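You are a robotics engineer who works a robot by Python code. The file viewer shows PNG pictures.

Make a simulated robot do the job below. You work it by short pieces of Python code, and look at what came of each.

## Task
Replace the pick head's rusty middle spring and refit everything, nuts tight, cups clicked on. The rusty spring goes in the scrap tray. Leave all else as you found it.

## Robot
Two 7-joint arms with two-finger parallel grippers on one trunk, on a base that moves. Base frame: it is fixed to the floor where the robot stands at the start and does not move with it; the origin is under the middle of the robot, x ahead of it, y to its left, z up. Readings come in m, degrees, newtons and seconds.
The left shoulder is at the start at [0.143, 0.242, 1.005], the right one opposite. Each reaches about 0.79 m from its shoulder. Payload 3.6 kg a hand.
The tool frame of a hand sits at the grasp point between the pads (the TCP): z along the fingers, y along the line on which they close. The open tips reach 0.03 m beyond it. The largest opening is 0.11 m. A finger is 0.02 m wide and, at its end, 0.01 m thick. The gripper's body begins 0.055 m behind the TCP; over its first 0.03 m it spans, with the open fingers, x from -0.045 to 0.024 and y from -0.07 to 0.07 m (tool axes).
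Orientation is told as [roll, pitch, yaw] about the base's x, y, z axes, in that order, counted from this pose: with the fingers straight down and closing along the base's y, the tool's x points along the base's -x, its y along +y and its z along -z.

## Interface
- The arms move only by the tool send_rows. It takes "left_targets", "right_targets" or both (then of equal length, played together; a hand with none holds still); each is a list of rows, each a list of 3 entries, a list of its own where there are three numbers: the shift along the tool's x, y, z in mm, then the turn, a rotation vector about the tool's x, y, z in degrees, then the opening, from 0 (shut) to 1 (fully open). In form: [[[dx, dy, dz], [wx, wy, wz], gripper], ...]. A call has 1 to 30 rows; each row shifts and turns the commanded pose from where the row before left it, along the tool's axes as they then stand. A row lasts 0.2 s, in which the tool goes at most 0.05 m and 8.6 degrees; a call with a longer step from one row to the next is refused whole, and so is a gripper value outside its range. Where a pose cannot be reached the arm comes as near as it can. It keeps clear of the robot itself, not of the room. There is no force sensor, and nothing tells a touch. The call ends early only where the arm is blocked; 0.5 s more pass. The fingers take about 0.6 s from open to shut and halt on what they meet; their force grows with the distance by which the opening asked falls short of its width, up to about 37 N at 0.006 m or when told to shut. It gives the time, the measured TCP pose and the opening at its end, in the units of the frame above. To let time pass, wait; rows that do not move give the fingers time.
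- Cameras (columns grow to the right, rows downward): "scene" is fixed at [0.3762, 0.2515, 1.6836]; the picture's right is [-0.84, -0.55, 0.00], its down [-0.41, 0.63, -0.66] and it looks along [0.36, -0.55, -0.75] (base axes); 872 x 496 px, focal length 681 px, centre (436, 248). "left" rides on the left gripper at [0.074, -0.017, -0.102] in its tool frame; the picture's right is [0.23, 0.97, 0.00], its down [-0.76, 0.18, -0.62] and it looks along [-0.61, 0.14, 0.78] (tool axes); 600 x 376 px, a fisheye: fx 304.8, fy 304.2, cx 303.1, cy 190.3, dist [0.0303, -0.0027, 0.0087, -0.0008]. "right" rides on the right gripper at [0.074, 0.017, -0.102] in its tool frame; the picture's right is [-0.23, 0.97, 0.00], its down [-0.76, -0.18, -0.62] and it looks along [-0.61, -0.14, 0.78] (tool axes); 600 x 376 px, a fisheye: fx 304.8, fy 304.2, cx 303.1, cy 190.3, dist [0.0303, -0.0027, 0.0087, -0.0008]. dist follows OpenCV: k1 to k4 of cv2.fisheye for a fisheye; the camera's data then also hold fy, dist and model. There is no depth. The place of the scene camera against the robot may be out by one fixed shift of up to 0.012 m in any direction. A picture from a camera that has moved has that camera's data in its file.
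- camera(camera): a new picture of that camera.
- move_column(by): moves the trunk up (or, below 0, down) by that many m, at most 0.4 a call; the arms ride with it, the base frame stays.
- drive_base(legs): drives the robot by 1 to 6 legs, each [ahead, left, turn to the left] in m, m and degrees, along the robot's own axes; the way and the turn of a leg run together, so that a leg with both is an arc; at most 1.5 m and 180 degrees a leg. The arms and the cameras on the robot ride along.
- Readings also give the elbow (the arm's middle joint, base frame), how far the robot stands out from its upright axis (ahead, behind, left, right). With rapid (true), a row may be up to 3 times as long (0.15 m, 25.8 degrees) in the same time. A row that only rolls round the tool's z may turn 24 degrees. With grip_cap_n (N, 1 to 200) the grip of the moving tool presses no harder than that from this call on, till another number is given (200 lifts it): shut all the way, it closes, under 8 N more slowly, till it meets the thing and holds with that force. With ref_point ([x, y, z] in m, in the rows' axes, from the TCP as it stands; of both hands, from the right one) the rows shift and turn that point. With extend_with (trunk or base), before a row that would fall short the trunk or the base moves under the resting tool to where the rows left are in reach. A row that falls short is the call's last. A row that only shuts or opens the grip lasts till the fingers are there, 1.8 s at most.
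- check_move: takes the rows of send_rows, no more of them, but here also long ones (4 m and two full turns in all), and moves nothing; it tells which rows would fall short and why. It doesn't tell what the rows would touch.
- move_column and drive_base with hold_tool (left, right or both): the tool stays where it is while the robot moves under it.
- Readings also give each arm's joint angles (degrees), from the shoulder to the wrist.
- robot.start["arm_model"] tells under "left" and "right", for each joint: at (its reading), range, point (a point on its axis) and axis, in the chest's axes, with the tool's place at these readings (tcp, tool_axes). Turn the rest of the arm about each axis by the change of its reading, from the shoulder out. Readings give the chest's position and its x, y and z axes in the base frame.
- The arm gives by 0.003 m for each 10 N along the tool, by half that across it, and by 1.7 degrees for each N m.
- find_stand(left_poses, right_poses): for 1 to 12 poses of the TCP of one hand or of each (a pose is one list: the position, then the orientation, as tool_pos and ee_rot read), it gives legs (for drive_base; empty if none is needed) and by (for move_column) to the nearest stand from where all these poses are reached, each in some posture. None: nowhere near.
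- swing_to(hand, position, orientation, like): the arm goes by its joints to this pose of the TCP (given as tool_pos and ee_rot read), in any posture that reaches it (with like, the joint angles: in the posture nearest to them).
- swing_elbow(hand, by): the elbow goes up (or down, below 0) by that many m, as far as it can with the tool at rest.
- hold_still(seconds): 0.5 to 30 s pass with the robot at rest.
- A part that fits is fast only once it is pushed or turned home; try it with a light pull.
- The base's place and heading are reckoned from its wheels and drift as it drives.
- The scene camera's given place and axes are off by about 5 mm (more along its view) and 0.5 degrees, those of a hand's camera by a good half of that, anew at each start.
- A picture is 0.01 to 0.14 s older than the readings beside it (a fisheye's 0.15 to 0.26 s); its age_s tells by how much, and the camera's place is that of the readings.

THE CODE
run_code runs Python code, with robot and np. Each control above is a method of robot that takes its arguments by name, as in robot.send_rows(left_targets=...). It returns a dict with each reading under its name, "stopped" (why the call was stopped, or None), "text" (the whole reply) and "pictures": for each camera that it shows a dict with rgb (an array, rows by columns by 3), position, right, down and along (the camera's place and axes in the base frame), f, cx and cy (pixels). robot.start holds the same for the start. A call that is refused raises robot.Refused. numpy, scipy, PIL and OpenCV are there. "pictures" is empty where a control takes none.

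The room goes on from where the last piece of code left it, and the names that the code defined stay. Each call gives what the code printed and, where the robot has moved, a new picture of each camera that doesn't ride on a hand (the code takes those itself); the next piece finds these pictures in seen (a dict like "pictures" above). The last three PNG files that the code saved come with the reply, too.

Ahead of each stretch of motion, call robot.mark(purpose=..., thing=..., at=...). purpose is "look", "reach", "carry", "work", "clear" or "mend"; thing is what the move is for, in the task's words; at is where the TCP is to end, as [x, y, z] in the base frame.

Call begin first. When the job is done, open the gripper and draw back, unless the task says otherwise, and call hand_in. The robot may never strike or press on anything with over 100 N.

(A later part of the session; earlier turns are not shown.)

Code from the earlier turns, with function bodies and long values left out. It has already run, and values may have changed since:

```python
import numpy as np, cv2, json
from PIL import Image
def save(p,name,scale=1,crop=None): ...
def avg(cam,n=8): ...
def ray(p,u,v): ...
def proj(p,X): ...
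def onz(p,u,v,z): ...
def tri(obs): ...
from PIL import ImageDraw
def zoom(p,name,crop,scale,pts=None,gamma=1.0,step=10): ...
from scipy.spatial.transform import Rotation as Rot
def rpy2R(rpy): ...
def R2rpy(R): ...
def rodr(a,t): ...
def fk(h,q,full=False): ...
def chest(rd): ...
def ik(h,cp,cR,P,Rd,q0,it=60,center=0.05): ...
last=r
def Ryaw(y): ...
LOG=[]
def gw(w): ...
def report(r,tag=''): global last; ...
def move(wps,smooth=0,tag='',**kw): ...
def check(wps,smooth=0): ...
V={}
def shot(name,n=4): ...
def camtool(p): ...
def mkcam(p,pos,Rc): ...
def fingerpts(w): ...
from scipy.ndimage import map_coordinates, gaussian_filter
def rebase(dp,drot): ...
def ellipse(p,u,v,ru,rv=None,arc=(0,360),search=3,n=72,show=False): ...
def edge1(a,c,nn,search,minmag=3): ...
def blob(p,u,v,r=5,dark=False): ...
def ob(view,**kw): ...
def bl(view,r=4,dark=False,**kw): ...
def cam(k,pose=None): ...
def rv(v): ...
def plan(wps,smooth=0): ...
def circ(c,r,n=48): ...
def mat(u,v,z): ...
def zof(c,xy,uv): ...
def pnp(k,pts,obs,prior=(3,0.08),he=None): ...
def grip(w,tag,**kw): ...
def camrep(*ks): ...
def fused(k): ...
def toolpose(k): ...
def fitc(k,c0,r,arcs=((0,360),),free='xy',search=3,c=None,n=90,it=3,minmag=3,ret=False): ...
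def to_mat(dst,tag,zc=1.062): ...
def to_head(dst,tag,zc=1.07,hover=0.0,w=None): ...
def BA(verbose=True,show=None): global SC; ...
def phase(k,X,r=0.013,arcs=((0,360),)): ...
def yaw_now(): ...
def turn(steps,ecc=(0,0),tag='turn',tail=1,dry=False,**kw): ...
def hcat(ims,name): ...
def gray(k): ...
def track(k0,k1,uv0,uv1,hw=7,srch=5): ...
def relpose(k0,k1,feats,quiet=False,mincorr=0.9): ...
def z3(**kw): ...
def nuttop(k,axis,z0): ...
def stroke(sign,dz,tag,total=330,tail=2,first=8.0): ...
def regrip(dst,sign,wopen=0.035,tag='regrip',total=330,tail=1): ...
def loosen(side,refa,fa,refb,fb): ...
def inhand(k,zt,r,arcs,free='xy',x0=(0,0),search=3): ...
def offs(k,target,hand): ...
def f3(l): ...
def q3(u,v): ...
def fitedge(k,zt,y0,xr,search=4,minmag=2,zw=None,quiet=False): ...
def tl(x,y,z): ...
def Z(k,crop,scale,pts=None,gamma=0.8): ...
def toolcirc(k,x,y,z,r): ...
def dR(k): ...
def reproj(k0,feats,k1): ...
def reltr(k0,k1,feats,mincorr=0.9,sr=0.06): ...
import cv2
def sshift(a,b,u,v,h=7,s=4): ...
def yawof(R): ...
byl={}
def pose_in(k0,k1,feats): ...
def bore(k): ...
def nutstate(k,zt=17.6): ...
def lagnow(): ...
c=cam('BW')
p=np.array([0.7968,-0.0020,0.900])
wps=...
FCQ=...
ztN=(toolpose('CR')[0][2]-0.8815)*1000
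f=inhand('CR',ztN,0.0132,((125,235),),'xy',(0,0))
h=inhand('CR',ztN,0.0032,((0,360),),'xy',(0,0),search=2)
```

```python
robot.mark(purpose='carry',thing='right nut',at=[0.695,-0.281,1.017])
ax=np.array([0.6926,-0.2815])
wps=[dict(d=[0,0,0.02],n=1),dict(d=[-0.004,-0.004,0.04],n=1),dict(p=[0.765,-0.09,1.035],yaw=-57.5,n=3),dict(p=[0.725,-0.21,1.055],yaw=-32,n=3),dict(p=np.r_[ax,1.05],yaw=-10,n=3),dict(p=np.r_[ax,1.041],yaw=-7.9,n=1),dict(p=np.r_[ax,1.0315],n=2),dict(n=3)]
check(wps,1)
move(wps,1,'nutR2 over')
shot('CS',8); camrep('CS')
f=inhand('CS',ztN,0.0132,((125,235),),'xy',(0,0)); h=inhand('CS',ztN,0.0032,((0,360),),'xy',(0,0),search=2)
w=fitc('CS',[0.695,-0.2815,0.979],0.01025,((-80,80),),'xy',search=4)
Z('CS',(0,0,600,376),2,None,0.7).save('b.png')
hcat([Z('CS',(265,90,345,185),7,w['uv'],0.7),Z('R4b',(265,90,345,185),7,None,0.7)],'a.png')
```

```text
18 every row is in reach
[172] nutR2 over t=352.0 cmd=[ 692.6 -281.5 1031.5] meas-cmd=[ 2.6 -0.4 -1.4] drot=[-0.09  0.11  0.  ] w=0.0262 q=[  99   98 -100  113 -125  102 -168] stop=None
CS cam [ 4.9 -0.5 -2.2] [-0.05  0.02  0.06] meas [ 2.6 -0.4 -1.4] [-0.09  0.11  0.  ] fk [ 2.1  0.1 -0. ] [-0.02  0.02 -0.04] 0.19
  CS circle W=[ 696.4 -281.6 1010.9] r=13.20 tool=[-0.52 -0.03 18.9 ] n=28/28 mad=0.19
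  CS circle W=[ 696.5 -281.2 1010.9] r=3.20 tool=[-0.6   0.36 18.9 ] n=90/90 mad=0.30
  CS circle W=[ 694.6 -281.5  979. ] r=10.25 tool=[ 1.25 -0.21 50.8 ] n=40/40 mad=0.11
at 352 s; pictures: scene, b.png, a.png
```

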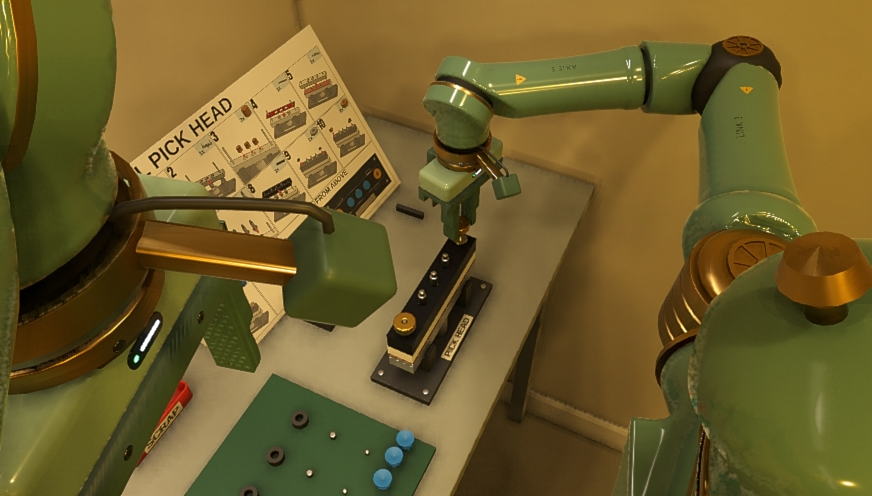

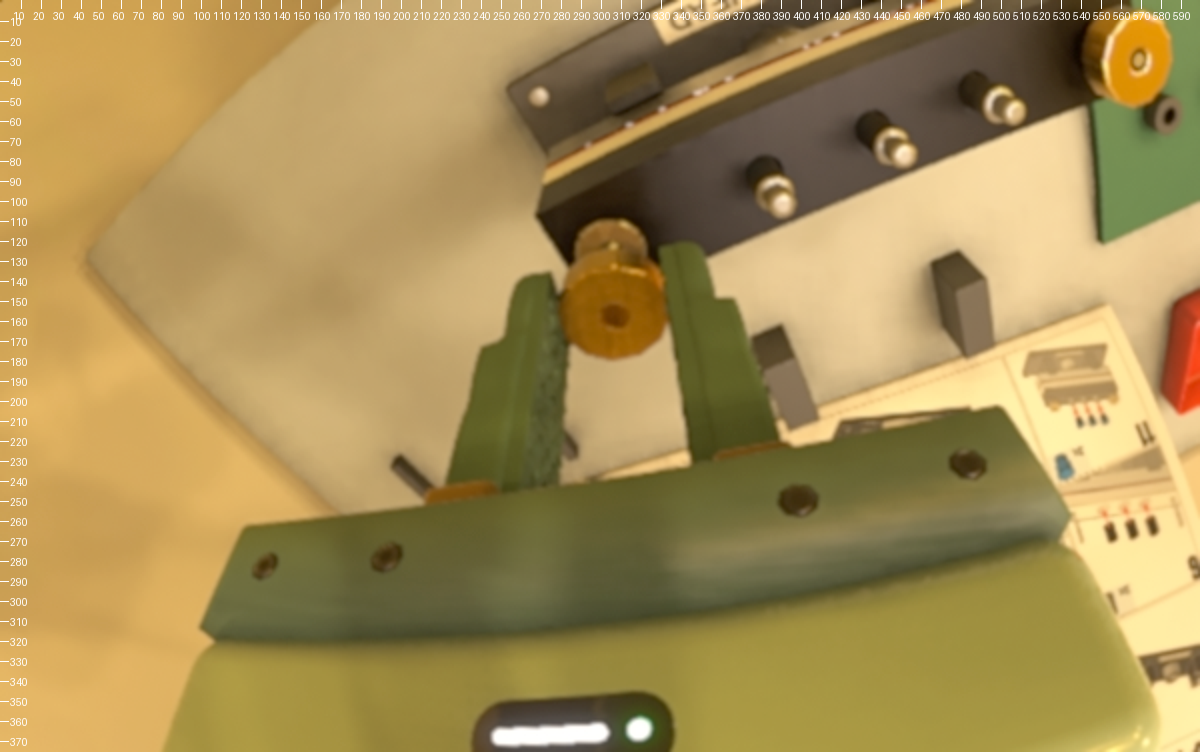

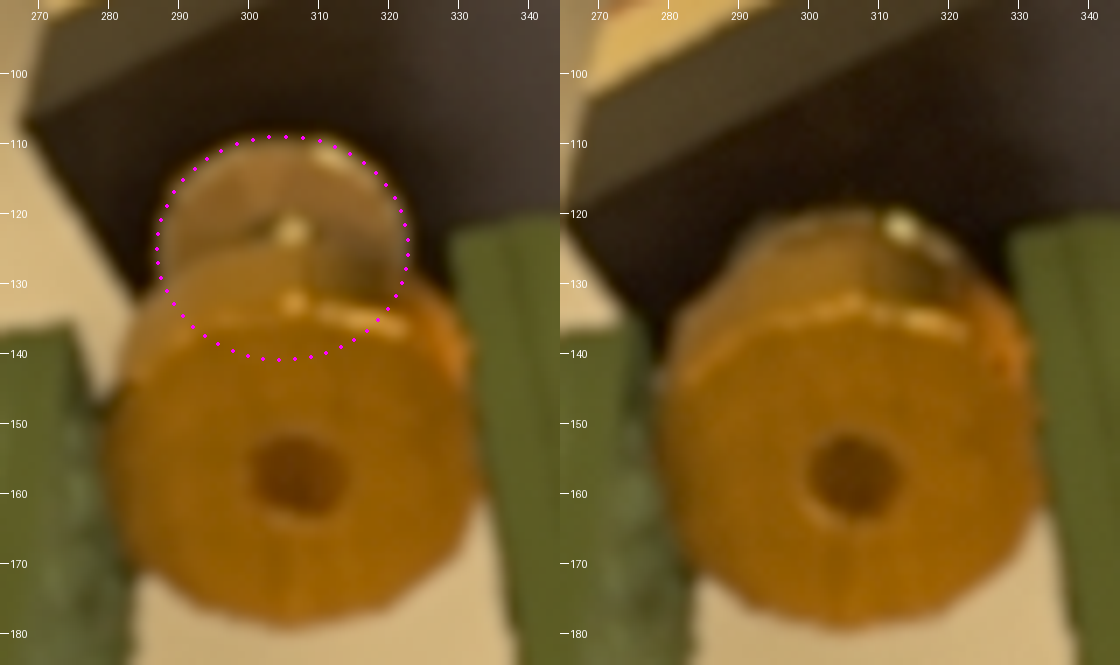

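```python
FCS=[(269,48,.8726),(254,43,.871),(335,18,.872),(325,33,.91),(44,128,.8645),(120,57,.8645),(100,186,.8645),(199,230,.873),(477,127,.892),(484,176,.866),(388,164,.892),(407,208,.866),(553,154,.866),(552,119,.866),(580,57,.8785),(530,232,.89)]
move([dict(p=[0.6911,-0.2818,1.0303],n=1),dict(n=2)],0,'nutR2 align')
shot('CT',8); relpose('CS','CT',FCS)
w=fitc('CT',[0.6946,-0.2815,0.979],0.01025,((-75,75),),'xy',search=3)
d=offs('CT',w['X']+[0.0002,-0.0003,0.0125],np.array([-0.55,0.1,33.9])/1000)
hcat([Z('CT',(275,100,335,180),8,w['uv'],0.7)],'a.png')
```

```text
[173] nutR2 align t=352.7 cmd=[ 691.1 -281.8 1030.3] meas-cmd=[ 3.3 -0.9 -0.1] drot=[-0.09  0.11  0.  ] w=0.0262 q=[  99   98 -100  114 -125  102 -168] stop=None
  CT vs CS: n=16/16 rms=0.12 T=[ 694.03 -281.95 1029.21] T-cmd=[ 2.93 -0.15 -1.09] sd=[0.15 0.14 0.16]
  CT circle W=[ 694.6 -281.4  979. ] r=10.25 tool=[-0.53  0.7  50.21] n=38/38 mad=0.15
  target - held part (mm) [ 0.24  0.28 -3.81]
at 353 s; pictures: scene, a.png
```

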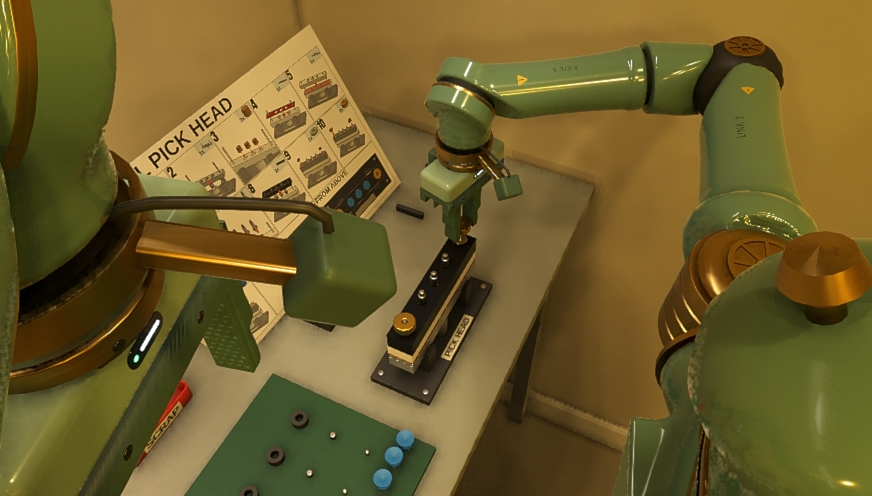

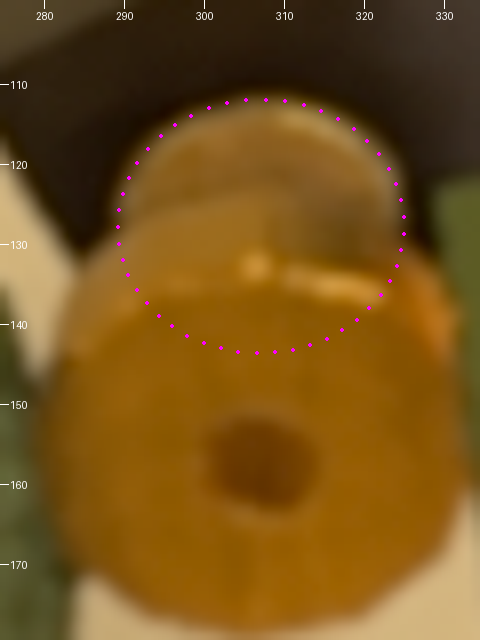

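```python
move([dict(p=[0.6914,-0.2815,1.0290],n=1),dict(p=[0.6914,-0.2815,1.0225],n=3),dict(n=2)],0,'nutR2 on')
shot('CU',8); relpose('CS','CU',FCS)
d=offs('CU',w['X']+[0.0002,-0.0003,0.0125],np.array([-0.55,0.1,33.9])/1000)
f=inhand('CU',ztN,0.0132,((125,235),),'xy',(0,0))
hcat([Z('CU',(275,100,335,180),8,None,0.7)],'a.png')
```

```text
[174] nutR2 on t=354.0 cmd=[ 691.4 -281.5 1022.5] meas-cmd=[2.6 1.3 0.1] drot=[-0.09  0.11  0.  ] w=0.0262 q=[  98   98 -101  113 -124  100 -167] stop=None
  CU vs CS: n=14/16 rms=0.23 T=[ 694.66 -281.99 1021.51] T-cmd=[ 3.26 -0.49 -0.99] sd=[0.2  0.13 0.17]
  target - held part (mm) [-0.22  0.25  3.89]
  CU circle W=[ 695.  -282.1 1002.6] r=13.20 tool=[-0.44 -0.04 18.9 ] n=28/28 mad=0.19
at 354 s; pictures: scene, a.png
```

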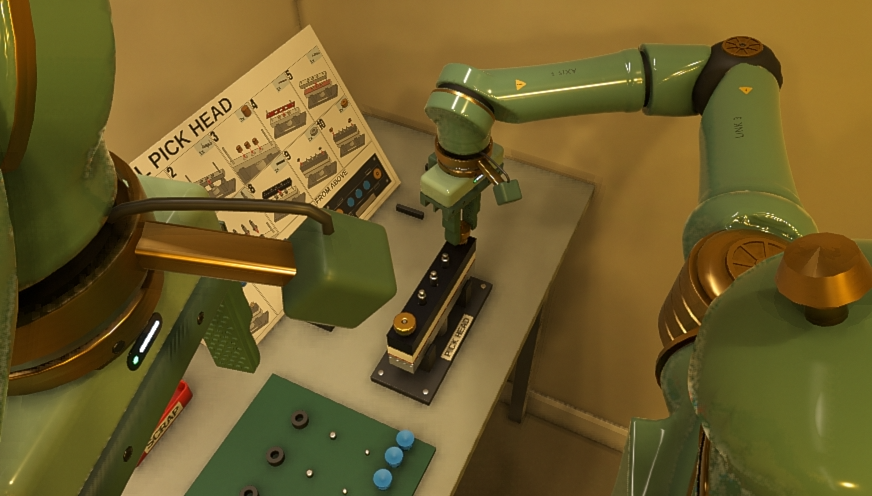

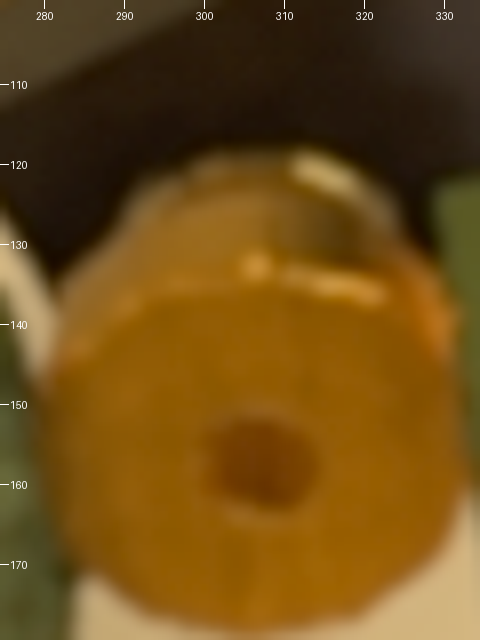

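```python
r=move([dict(p=[0.6914,-0.2814,1.0160],n=3),dict(n=1)],0,'nutR2 touch')
shot('CV',6); relpose('CS','CV',FCS)
zc=toolpose('CV')[0][2]
if 1.0160<zc<1.0200:
    robot.mark(purpose='work',thing='right nut',at=[0.695,-0.2815,1.012])
    turn([330/14]*14,ecc=(-0.2,0),tag='TR0',tail=2)
    shot('CW',8); camrep('CW')
    Z('CW',(0,0,600,376),2,None,0.7).save('b.png')
    hcat([Z(k,(295,145,319,172),9,None,0.8) for k in ['R0a','R1a','R2a','R3a','R4a','CW']],'a.png')
```

```text
[175] nutR2 touch t=355.0 cmd=[ 691.4 -281.4 1016. ] meas-cmd=[3.  1.5 1.5] drot=[ 0.28 -0.14  0.  ] w=0.0262 q=[  98   98 -101  113 -124   99 -167] stop=None
  CV vs CS: n=14/16 rms=0.34 T=[ 694.35 -281.85 1017.  ] T-cmd=[ 2.95 -0.45  1.  ] sd=[0.2  0.12 0.18]
[176] TR0 t=358.4 cmd=[ 691.4 -281.5 1016. ] meas-cmd=[ 1.  -0.5  0. ] drot=[-0.13  0.06 -0.3 ] w=0.0262 q=[ 125  100 -126  113 -130  105  161] stop=None
CW cam [ 2.  -1.2 -0.8] [-0.04  0.15 -0.39] meas [ 1.  -0.5  0. ] [-0.13  0.06 -0.3 ] fk [1.8 0.7 0.2] [-0.09 -0.09 -0.37] 0.173
at 358 s; pictures: scene, b.png, a.png
```

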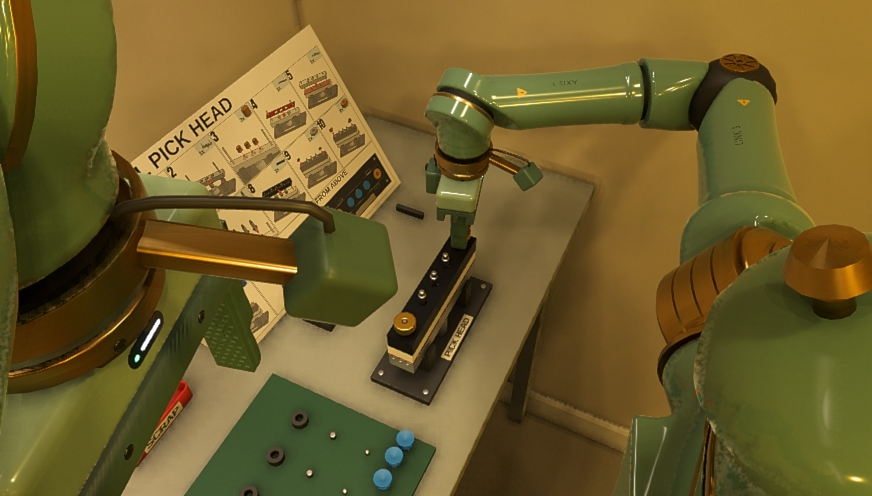

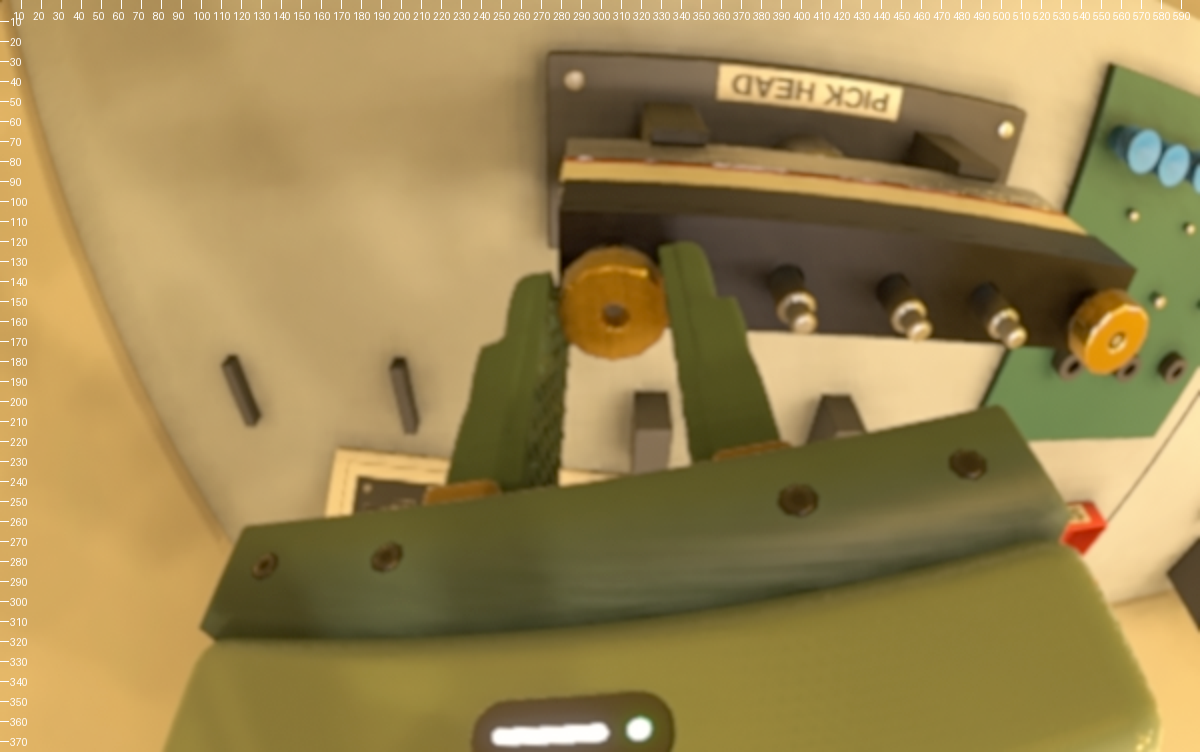

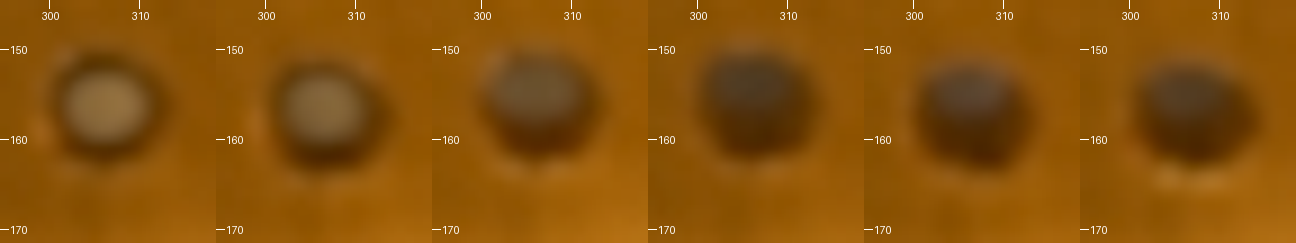

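```python
FCW=[(286,39,.8726),(274,26,.871),(502,64,.8726),(511,55,.871),(359,40,.872),(449,52,.872),(336,55,.91),(116,179,.873),(125,209,.873),(199,180,.873),(204,213,.873),(325,197,.892),(418,198,.892),(168,225,.8645),(555,32,.866),(571,74,.8886),(566,107,.873),(579,150,.8755),(585,183,.8785),(35,110,.8645)]
for k in ['R4a','R3a','R0a']: reltr('CW',k,FCW)
axR=np.array([0.6918,-0.2815])
regrip(np.r_[axR,1.0148],-1,0.035,'TR1 rewind')
grip(0.016,'TR1 grip')
shot('CX',6); relpose('CS','CX',FCS)
f=inhand('CX',17.6,0.0132,((125,235),),'xy',(0,0))
stroke(+1,-0.0008,'TR1')
shot('CY',6); relpose('CW','CY',FCW)
hcat([Z(k,(295,145,319,172),9,None,0.8) for k in ['R2a','R3a','CW','CY']]+[Z('CY',(270,115,345,185),4,None,0.8)],'a.png')
```

```text
R4a-CW: n=20 rms=0.11 dT=[ 0.74  0.92 -1.17] dR=[-0.19 -0.12 -0.09]
  R3a-CW: n=20 rms=0.14 dT=[ 0.92  0.81 -1.  ] dR=[-0.17 -0.02 -0.22]
  R0a-CW: n=19 rms=0.12 dT=[ 1.2   2.01 -4.05] dR=[-0.08 -0.06 -0.16]
[177] TR1 rewind t=362.3 cmd=[ 691.8 -281.5 1014.8] meas-cmd=[ 1.9 -0.3 -0.8] drot=[-0.04 -0.3   0.2 ] w=0.035 q=[  98   98 -102  113 -124   98 -166] stop=None
[178] TR1 grip t=362.8 cmd=[ 691.8 -281.5 1014.8] meas-cmd=[ 1.9  0.2 -0.7] drot=[-0.14 -0.28  0.1 ] w=0.026 q=[  98   98 -102  113 -124   98 -166] stop=None
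   shift in tool axes mm [ 0.07  0.5  -0.1 ] cam [-0.61 -0.02  1.3 ]
  CX vs CS: n=14/16 rms=0.46 T=[ 694.44 -281.95 1014.36] T-cmd=[ 2.64 -0.45 -0.44] sd=[0.29 0.15 0.22]
  CX circle W=[ 695.1 -282.2  996.8] r=13.20 tool=[-0.64 -0.09 17.6 ] n=28/28 mad=0.16
[179] TR1 t=366.3 cmd=[ 691.8 -281.5 1014. ] meas-cmd=[ 2.2 -0.6  0. ] drot=[-0.04  0.09 -0.2 ] w=0.026 q=[ 123   99 -125  113 -129  103  161] stop=None
  CY vs CW: n=20/20 rms=0.08 T=[ 692.73 -281.7  1013.13] T-cmd=[ 0.93 -0.2  -0.87] sd=[0.15 0.11 0.09]
at 366 s; pictures: scene, a.png
```

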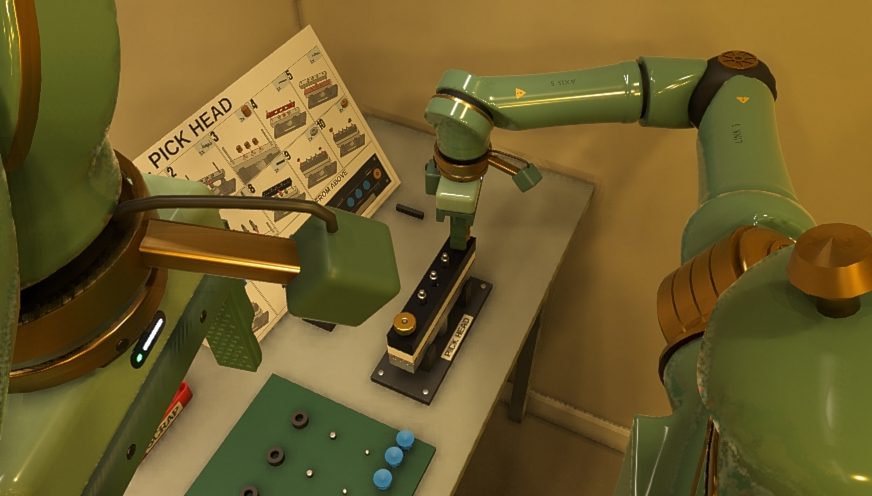

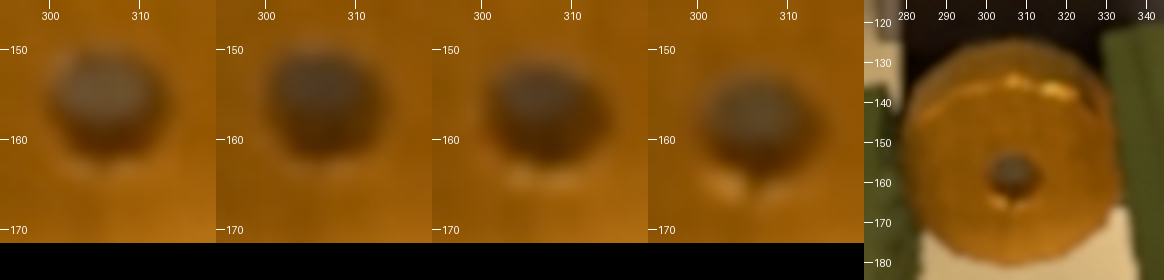

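```python
axR=np.array([0.6920,-0.2814])
regrip(np.r_[axR,1.0140],-1,0.035,'TR2 rewind')
grip(0.016,'TR2 grip')
stroke(+1,-0.0008,'TR2')
shot('CZ',6); relpose('CW','CZ',FCW); nutstate('CZ')
if lagnow()<0.3 and last['right_gripper_width']<0.0264:
    regrip(np.r_[axR,1.0131],-1,0.035,'TR3 rewind')
    grip(0.016,'TR3 grip')
    stroke(+1,-0.0008,'TR3')
    shot('DA',6); relpose('CW','DA',FCW); nutstate('DA')
hcat([Z(k,(295,145,319,172),9,None,0.8) for k in ['R0a','R1a','CZ','DA'] if k in V]+[Z('DA',(270,115,345,185),4,None,0.8)],'a.png')
```

```text
[180] TR2 rewind t=370.2 cmd=[ 692.  -281.4 1014. ] meas-cmd=[2.8 0.6 0.6] drot=[ 0.17 -0.23  0.3 ] w=0.0351 q=[  97   98 -101  113 -124   97 -166] stop=None
[181] TR2 grip t=371.2 cmd=[ 692.  -281.4 1014. ] meas-cmd=[ 3.2 -0.3  0.1] drot=[ 0.17 -0.23 -0.3 ] w=0.0258 q=[  97   98 -101  113 -124   97 -166] stop=None
   shift in tool axes mm [-0.52 -0.84  0.5 ] cam [ 0.03  0.2  -0.6 ]
[182] TR2 t=374.8 cmd=[ 692.  -281.4 1013.2] meas-cmd=[2.1 1.4 0.1] drot=[ 0.04 -0.09 -0.  ] w=0.0258 q=[ 122   99 -123  113 -129  103  161] stop=None
  CZ vs CW: n=20/20 rms=0.12 T=[ 693.18 -281.44 1012.33] T-cmd=[ 1.18 -0.04 -0.87] sd=[0.15 0.11 0.09]
  CZ circle W=[ 693.1 -281.5  994.7] r=13.20 tool=[ 0.05 -0.02 17.6 ] n=28/28 mad=0.18
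  CZ circle W=[ 692.6 -281.7  994.7] r=13.71 tool=[ 0.62 -0.05 17.6 ] n=114/120 mad=0.18
   vertex at 9.3 flat normal at 24.3 amp 0.151
   cmd yaw 22.1; wrist lag 0.06/-0.00; nut - cmd 2.2; w=0.0258
[183] TR3 rewind t=378.9 cmd=[ 692.  -281.4 1013.1] meas-cmd=[2.9 0.8 1.7] drot=[-0.23 -0.17  0.2 ] w=0.035 q=[ 100   98 -104  113 -124   98 -166] stop=None
[184] TR3 grip t=379.4 cmd=[ 692.  -281.4 1013.1] meas-cmd=[1.9 0.1 0.2] drot=[-0.21 -0.07 -0.1 ] w=0.0262 q=[ 100   98 -104  113 -124   98 -166] stop=None
   shift in tool axes mm [ 0.89 -0.83  1.5 ] cam [-1.5   0.81 -0.2 ]
[185] TR3 t=382.9 cmd=[ 692.  -281.4 1012.3] meas-cmd=[ 2.8  0.9 -0.7] drot=[-0.06 -0.13 -0.1 ] w=0.0262 q=[ 125   99 -127  113 -129  103  161] stop=None
  DA vs CW: n=19/20 rms=0.10 T=[ 693.8  -280.86 1011.65] T-cmd=[ 1.8   0.54 -0.65] sd=[0.15 0.12 0.09]
  DA circle W=[ 692.8 -281.2  994.1] r=13.20 tool=[ 1.05  0.09 17.6 ] n=28/28 mad=0.23
  DA circle W=[ 692.3 -281.4  994.1] r=13.65 tool=[ 1.57  0.07 17.6 ] n=110/120 mad=0.26
   vertex at 9.1 flat normal at 24.1 amp 0.183
   cmd yaw 22.1; wrist lag -0.06/-0.10; nut - cmd 2.0; w=0.0262
at 383 s; pictures: scene, a.png
```

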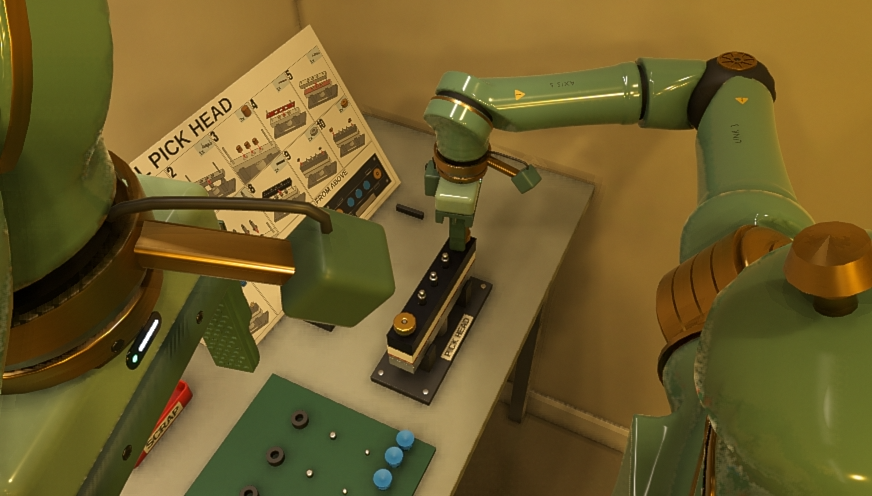

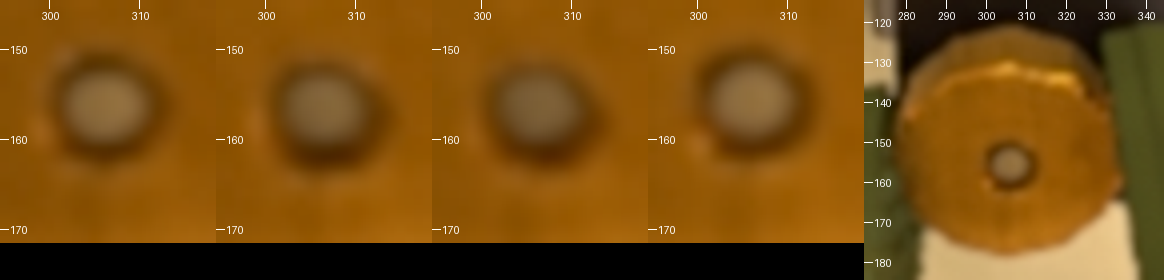

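```python
regrip(np.r_[0.6917,-0.2815,1.0120],-1,0.035,'TR4 rewind')
grip(0.016,'TR4 grip')
shot('DB',6); relpose('CS','DB',FCS); nutstate('DB')
turn([22]*5,tag='TR4a',tail=1); tot=110
while lagnow()<0.45 and last['right_gripper_width']<0.0266 and tot<230:
    turn([20],tag='TR4b',tail=1); tot+=20
print(tot)
shot('DC',6); nutstate('DC')
hcat([Z('DC',(270,115,345,185),6,None,0.8)],'a.png')
```

```text
[186] TR4 rewind t=386.9 cmd=[ 691.7 -281.5 1012. ] meas-cmd=[ 2.8 -0.8 -0.6] drot=[ 0.27 -0.24  0.  ] w=0.035 q=[  95   98 -100  113 -123   96 -166] stop=None
[187] TR4 grip t=387.7 cmd=[ 691.7 -281.5 1012. ] meas-cmd=[ 1.8 -0.1  0.8] drot=[-0.18 -0.58 -0.1 ] w=0.0262 q=[  95   98 -100  113 -124   97 -165] stop=None
   shift in tool axes mm [ 1.09  0.56 -1.4 ] cam [0.12 0.89 1.  ]
  DB vs CS: n=14/16 rms=0.54 T=[ 695.62 -281.74 1012.09] T-cmd=[ 3.92 -0.24  0.09] sd=[0.23 0.13 0.22]
  DB circle W=[ 694.9 -281.7  994.5] r=13.20 tool=[ 0.76  0.03 17.6 ] n=28/28 mad=0.16
  DB circle W=[ 694.4 -281.6  994.5] r=13.61 tool=[ 1.26  0.   17.6 ] n=120/120 mad=0.18
   vertex at 7.0 flat normal at 22.0 amp 0.233
   cmd yaw -7.9; wrist lag -0.03/-0.10; nut - cmd -0.1; w=0.0262
[188] TR4a t=389.3 cmd=[ 691.7 -281.5 1012. ] meas-cmd=[ 2.5  0.2 -0.7] drot=[ 0. -0. -0.] w=0.0262 q=[  98   98 -101  113 -124   98  -56] stop=None
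[189] TR4b t=389.8 cmd=[ 691.7 -281.5 1012. ] meas-cmd=[ 2.3  0.4 -0.7] drot=[ 0.  -0.   0.2] w=0.0262 q=[  97   98 -101  113 -124   98  -36] stop=None
[190] TR4b t=390.4 cmd=[ 691.7 -281.5 1012. ] meas-cmd=[ 2.3  0.6 -0.7] drot=[0.02 0.22 0.5 ] w=0.0262 q=[  97   98 -101  113 -124   98  -17] stop=None
150
  DC circle W=[ 693.8 -280.7  993.8] r=13.20 tool=[ 0.49  0.02 17.6 ] n=28/28 mad=0.14
  DC circle W=[ 694.2 -280.4  993.8] r=13.67 tool=[ 1.03 -0.05 17.6 ] n=116/120 mad=0.18
   vertex at 10.3 flat normal at 25.3 amp 0.144
   cmd yaw -157.9; wrist lag 0.61/0.50; nut - cmd 3.2; w=0.0262
at 390 s; pictures: scene, a.png
```

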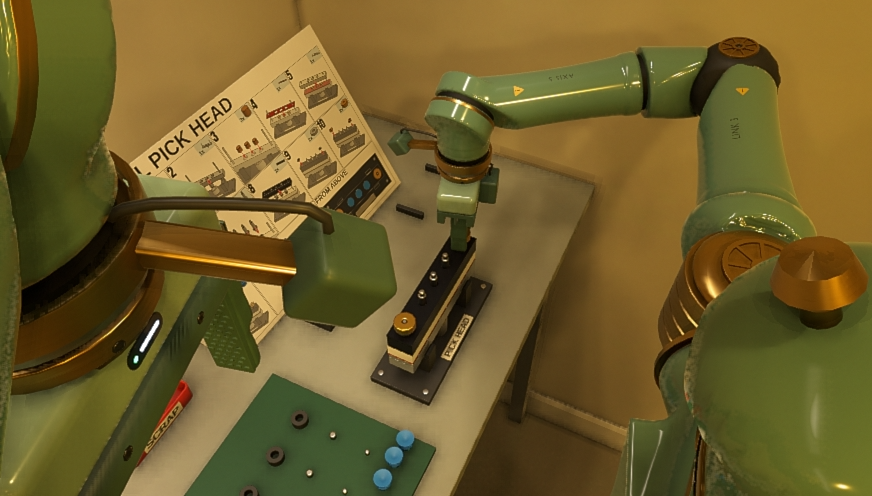

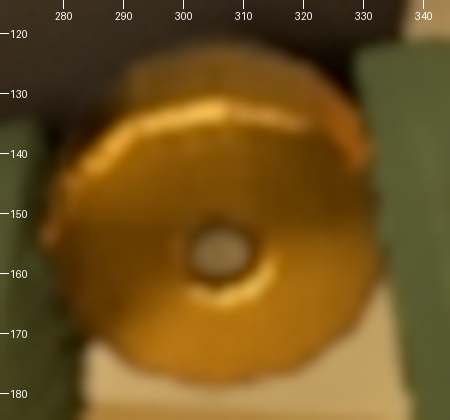

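```python
turn([10,10],tag='TR4c',tail=1); tot+=20
shot('DD',6); nutstate('DD')
turn([10],tag='TR4d',tail=1); tot+=10
shot('DE',6); nutstate('DE')
hcat([Z(k,(270,115,345,185),6,None,0.8) for k in ['DC','DD','DE']],'a.png')
```

```text
[191] TR4c t=391.2 cmd=[ 691.7 -281.5 1012. ] meas-cmd=[4.1 0.1 0.7] drot=[-0.1 -0.1  1.1] w=0.0263 q=[  96   98 -100  113 -124   98    3] stop=None
  DD circle W=[ 695.5 -282.   994.8] r=13.20 tool=[ 0.58  0.53 17.6 ] n=28/28 mad=0.46
  DD circle W=[ 695.  -282.1  994.8] r=12.76 tool=[ 0.1   0.69 17.6 ] n=105/120 mad=0.40
   vertex at 16.7 flat normal at 1.7 amp 0.14
   cmd yaw -177.9; wrist lag 1.09/1.10; nut - cmd -0.4; w=0.0263
[192] TR4d t=391.7 cmd=[ 691.7 -281.5 1012. ] meas-cmd=[ 2.7 -0.5 -0.5] drot=[-0.01 -0.1   0.3 ] w=0.0266 q=[  96   98 -100  113 -124   98   14] stop=None
  DE circle W=[ 694.7 -281.7  993.8] r=13.20 tool=[-0.23  0.44 17.6 ] n=28/28 mad=0.39
  DE circle W=[ 694.5 -281.4  993.8] r=13.18 tool=[-0.38  0.24 17.6 ] n=119/120 mad=0.55
   vertex at 8.1 flat normal at 23.1 amp 0.104
   cmd yaw -187.9; wrist lag 0.48/0.30; nut - cmd 1.0; w=0.0266
at 392 s; pictures: scene, a.png
```

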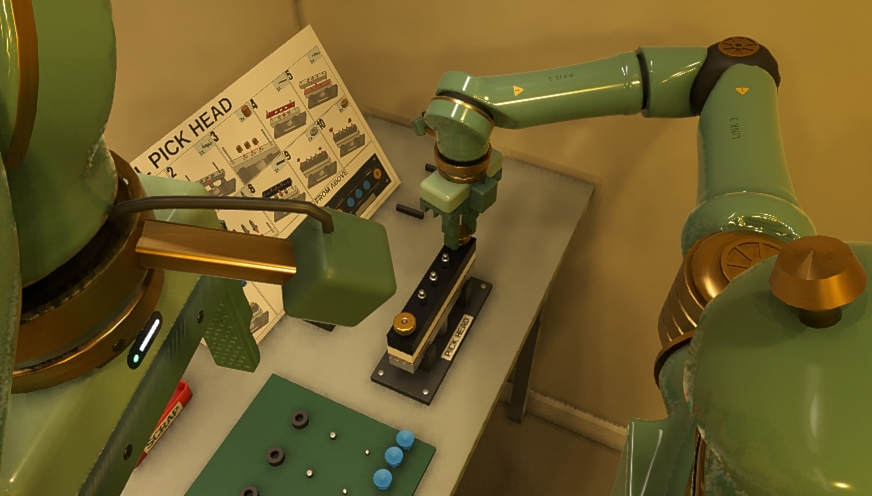

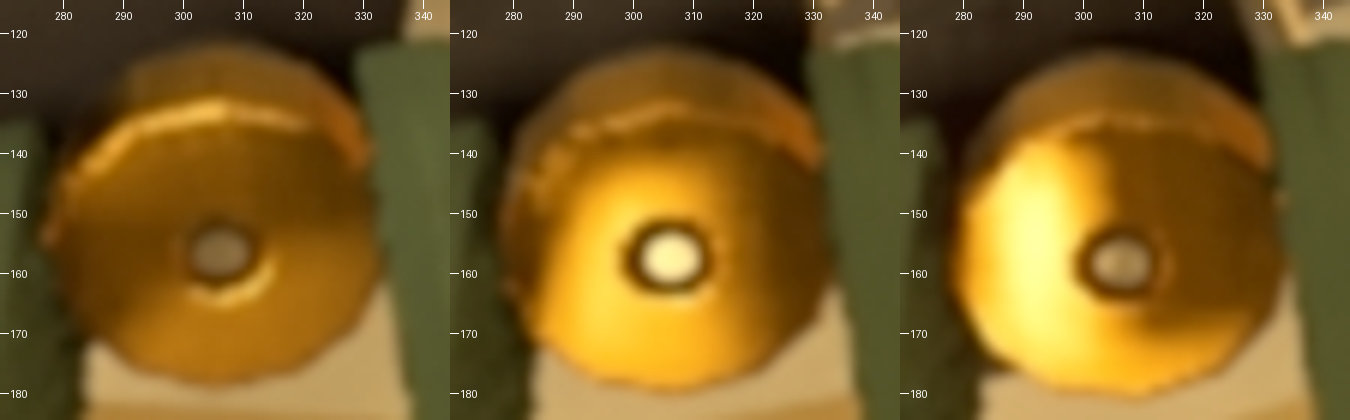

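```python
turn([12,10],tag='TR4e',tail=1); tot+=22
shot('DF',6); nutstate('DF')
hcat([Z(k,(270,115,345,185),6,None,0.8) for k in ['DD','DE','DF']],'a.png')
```

```text
[193] TR4e t=392.4 cmd=[ 691.7 -281.5 1012. ] meas-cmd=[ 2.5 -0.3  0. ] drot=[ 0.04 -0.14  0.7 ] w=0.0263 q=[  96   98 -100  113 -124   98   35] stop=None
  DF circle W=[ 695.3 -280.7  994.3] r=13.20 tool=[ 0.96 -0.71 17.6 ] n=24/28 mad=0.16
  DF circle W=[ 694.5 -281.1  994.3] r=13.00 tool=[ 0.46  0.   17.6 ] n=105/120 mad=0.33
   vertex at 15.6 flat normal at 0.6 amp 0.138
   cmd yaw -209.9; wrist lag 0.68/0.70; nut - cmd 0.5; w=0.0263
at 392 s; pictures: scene, a.png
```

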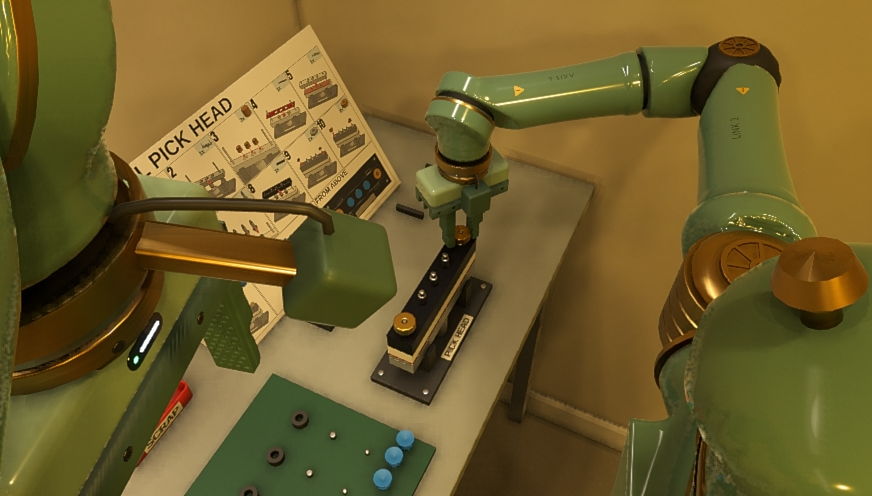

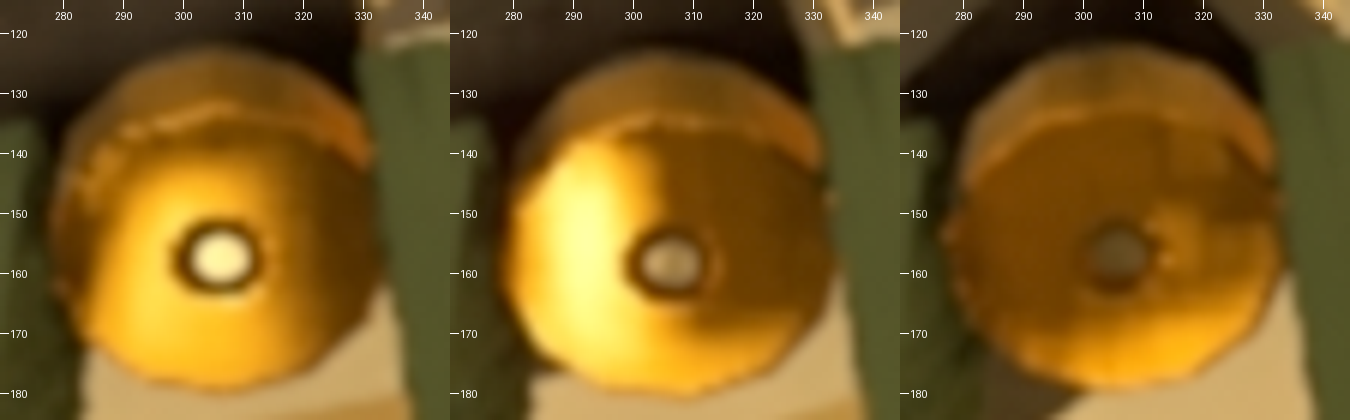

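```python
def topview(k,zt=17.6,R=17,px=12):
    T,Rt=toolpose(k); c=cam(k); Cn=T+Rt@np.array([0,0,zt])/1000
    g=np.arange(-R,R,1/px)/1000; X,Yy=np.meshgrid(g,-g)
    P=np.stack([Cn[0]+X,Cn[1]+Yy,Cn[2]+0*X],-1).reshape(-1,3); uv=proj(c,P).astype(np.float32).reshape(X.shape+(2,))
    a=cv2.remap(V[k]['rgb'],uv[...,0],uv[...,1],cv2.INTER_CUBIC); a=(255*(a/255.)**0.6).astype(np.uint8)
    im=Image.fromarray(a); d=ImageDraw.Draw(im); d.text((5,5),k,fill=(255,255,255)); return im
def phase2(k,zt=17.6):
    T,Rt=toolpose(k); c=cam(k); out=[]
    a=V[k]['rgb'].astype(float); a=gaussian_filter(a,(0.5,0.5,0))
    from scipy.ndimage import map_coordinates
    for z,a0,a1 in [(zt,125,235),(zt+15,-55,55)]:
        t=np.radians(np.arange(a0,a1,1.5)); rr=np.arange(11.8,15.2,0.05); rad=[]
        for th in t:
            P=T+(np.stack([rr*np.cos(th),rr*np.sin(th),z+0*rr],1)/1000)@Rt.T; uv=proj(c,P)
            s=np.stack([map_coordinates(a[...,j],[uv[:,1],uv[:,0]],order=3) for j in range(3)],1)
            sig=s[:,2] if z==zt else np.log(s[:,0]+8)
            g=np.abs(np.gradient(sig)); g=g**3; rad.append((g*rr).sum()/g.sum())
        rad=np.array(rad); dirw=(np.stack([np.cos(t),np.sin(t),0*t],1))@Rt.T; aw=np.arctan2(dirw[:,1],dirw[:,0]); tt=t-t.mean()
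        A=np.stack([tt**0,tt,tt**2,tt**3,np.cos(12*aw),np.sin(12*aw)],1); co=np.linalg.lstsq(A,rad,rcond=None)[0]
        out.append((round((np.degrees(np.arctan2(co[-1],co[-2]))/12+15)%30,1),round(np.hypot(*co[-2:]),2),round((rad-A@co).std(),2)))
    print(k,'cmd',round(yawof(LOG[V[k]['log']]['cR'])%30,1),out)
for k in ['CL','CM','CN0','CN1','CO','CP','DB','DC','DD','DE','DF']: phase2(k)
hcat([topview(k,px=10) for k in ['DC','DD','DE','DF']],'a.png')
```

```text
CL cmd 22.1 [(np.float64(28.2), np.float64(0.1), np.float64(0.14)), (np.float64(18.5), np.float64(0.09), np.float64(0.56))]
CM cmd 22.1 [(np.float64(22.3), np.float64(0.13), np.float64(0.15)), (np.float64(21.7), np.float64(0.04), np.float64(0.52))]
CN0 cmd 12.1 [(np.float64(17.9), np.float64(0.16), np.float64(0.17)), (np.float64(27.6), np.float64(0.09), np.float64(0.58))]
CN1 cmd 2.1 [(np.float64(4.6), np.float64(0.14), np.float64(0.21)), (np.float64(15.8), np.float64(0.03), np.float64(0.05))]
CO cmd 22.1 [(np.float64(5.8), np.float64(0.19), np.float64(0.12)), (np.float64(13.5), np.float64(0.11), np.float64(0.13))]
CP cmd 0.1 [(np.float64(5.0), np.float64(0.16), np.float64(0.06)), (np.float64(8.0), np.float64(0.05), np.float64(0.1))]
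DB cmd 22.1 [(np.float64(23.1), np.float64(0.1), np.float64(0.06)), (np.float64(24.7), np.float64(0.1), np.float64(0.13))]
DC cmd 22.1 [(np.float64(24.1), np.float64(0.11), np.float64(0.08)), (np.float64(1.2), np.float64(0.04), np.float64(0.12))]
DD cmd 2.1 [(np.float64(8.4), np.float64(0.15), np.float64(0.08)), (np.float64(12.4), np.float64(0.03), np.float64(0.1))]
DE cmd 22.1 [(np.float64(1.7), np.float64(0.19), np.float64(0.08)), (np.float64(14.7), np.float64(0.03), np.float64(0.05))]
DF cmd 0.1 [(np.float64(21.3), np.float64(0.08), np.float64(0.34)), (np.float64(29.5), np.float64(0.02), np.float64(0.09))]
at 392 s; pictures: a.png
```

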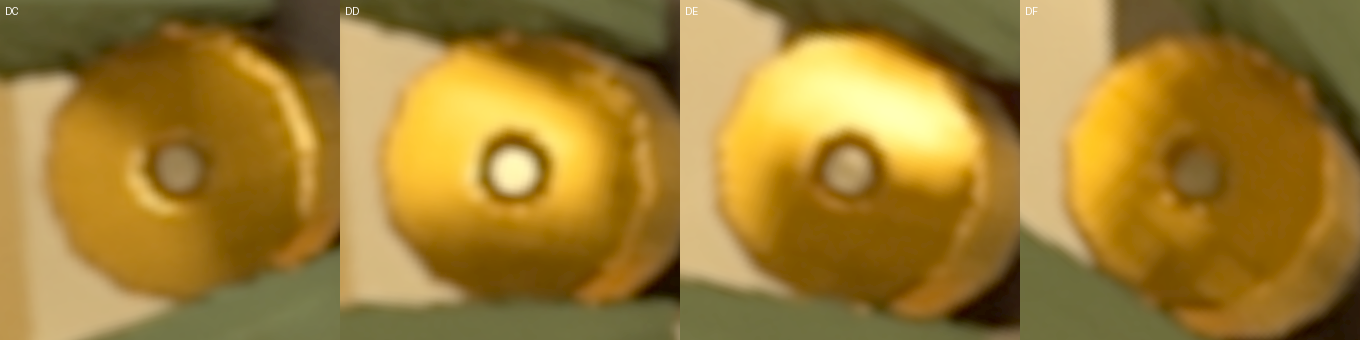

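```python
for i in range(0,19):
    l=LOG[i]; dr=np.degrees(Rot.from_matrix(l['mR']@l['cR'].T).as_rotvec())
    print(i,l['tag'],l['t'],(l['cp']*1000).round(1),'yaw',round(((yawof(l['cR'])+180)%360)-180,1),((l['mp']-l['cp'])*1000).round(1),dr.round(1),l['w'],byl.get(i,''),[(toolpose(k)[0]*1000).round(1) for k in byl.get(i,[])])
hcat([Z(k,(260,70,350,220),4,None,0.7) for k in ['C','C2','C3','C4']],'a.png')
hcat([Z(k,(260,70,350,220),4,None,0.7) for k in ['H','H2','H3','I2']],'b.png')
Z('I2',(0,0,600,376),2,None,0.7).save('c.png')
```

```text
0 start 7.2 [ 615.4  -16.8 1335.6] yaw 20.5 [ 1.8  2.2 -2.4] [-0.1 -0.2  0. ] 0.11 ['v0'] [array([ 616.5,  -15.3, 1335.8])]
1 A 9.6 [ 645.6 -152.  1152.1] yaw -12.0 [ 0.4 -0.7 -0.1] [-0.1  0.  -0.1] 0.0698 ['A'] [array([ 647. , -152.3, 1151.8])]
2 B 12.3 [ 676.5 -166.4 1085. ] yaw -82.3 [-0.6  0.5  0. ] [ 0.1 -0.1  0.1] 0.0424 ['B'] [array([ 676.9, -166.2, 1085.3])]
3 cupL pre 13.7 [ 679.4 -165.5 1022.5] yaw -82.9 [0.8 0.2 0.2] [-0.2  0.2 -0. ] 0.0424 ['C'] [array([ 679.7, -165.5, 1022.6])]
4 cupL grip 14.3 [ 679.4 -165.5 1022.5] yaw -82.9 [1.3 0.  0.5] [-0.2  0.2 -0. ] 0.0193 ['C2'] [array([ 680.8, -165.7, 1023.2])]
5 cupL pull 15.8 [ 680.1 -165.4 1044.5] yaw -82.9 [ 0.8  0.4 -0.5] [-0.2  0.2 -0. ] 0.0193 ['C3', 'C4'] [array([ 680.9, -164.7, 1043.7]), array([ 680.9, -164.7, 1043.7])]
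6 cupL above mat 19.0 [610.9  24.9 922. ] yaw -82.9 [ 1.4 -0.9  0.2] [-0.2  0.2 -0. ] 0.0193 ['D'] [array([612.6,  24.8, 921.8])]
7 cupL down 20.4 [610.9  24.9 899.2] yaw -82.9 [2.4 1.  1.2] [-0.1 -0.2  0. ] 0.0193 ['E'] [array([612.7,  25.5, 900.2])]
8 release cupL 21.0 [610.9  24.9 899.2] yaw -82.9 [ 2.1  0.9 -1.1] [ 0.  -0.3  0. ] 0.036 ['E2'] [array([612.4,  25.1, 897.8])]
9 cupM pre 25.1 [ 684.5 -199.5 1022.2] yaw -82.9 [1.4 1.4 0.1] [ 0.  -0.3  0. ] 0.0361 ['F'] [array([ 684.8, -197.7, 1022.2])]
10 cupM grip 25.6 [ 684.5 -199.5 1022.2] yaw -82.9 [ 1.9  1.3 -0.1] [ 0.  -0.3  0. ] 0.0192 ['F2'] [array([ 686.1, -198.1, 1022.3])]
11 cupM pull 27.3 [ 685.  -199.5 1044.2] yaw -82.9 [ 1.3  1.2 -0.7] [ 0.  -0.2  0. ] 0.0192 ['F3'] [array([ 686.2, -198.9, 1043.7])]
12 cupM down 30.7 [614.5  -3.9 900. ] yaw -82.9 [ 3.6 -0.6 -0.4] [ 0.  -0.3  0. ] 0.0192 ['G'] [array([617.8,  -4.5, 898.9])]
13 release cupM 31.3 [614.5  -3.9 900. ] yaw -82.9 [ 3.8 -1.8 -1.4] [ 0.  -0.2  0. ] 0.0362 ['G2'] [array([618.7,  -4.8, 898.6])]
14 cupR pre 35.7 [ 688.5 -235.2 1022.2] yaw -82.9 [ 0.7 -0.7 -1.4] [ 0.  -0.2  0. ] 0.0362 ['H'] [array([ 689.4, -235.1, 1021.8])]
15 cupR grip 36.3 [ 688.5 -235.2 1022.2] yaw -82.9 [ 1.1 -0.7 -1. ] [ 0.  -0.2  0. ] 0.0194 ['H2'] [array([ 689.9, -235. , 1021.1])]
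16 cupR pull 38.0 [ 688.5 -235.2 1044.2] yaw -82.9 [ 2.9  1.6 -1.8] [ 0.  -0.3  0. ] 0.0194 ['H3'] [array([ 690.4, -234.5, 1043. ])]
17 cupR down 41.8 [618.  -32.7 900.5] yaw -82.9 [ 1.5  0.7 -0.9] [ 0.  -0.2  0. ] 0.0194 ['I'] [array([619.5, -32.3, 899. ])]
18 release cupR 42.3 [618.  -32.7 900.5] yaw -82.9 [ 1.9  0.8 -0.4] [ 0.  -0.2  0. ] 0.0382 ['I2'] [array([619.5, -32.8, 899.9])]
at 392 s; pictures: a.png, b.png, c.png
```

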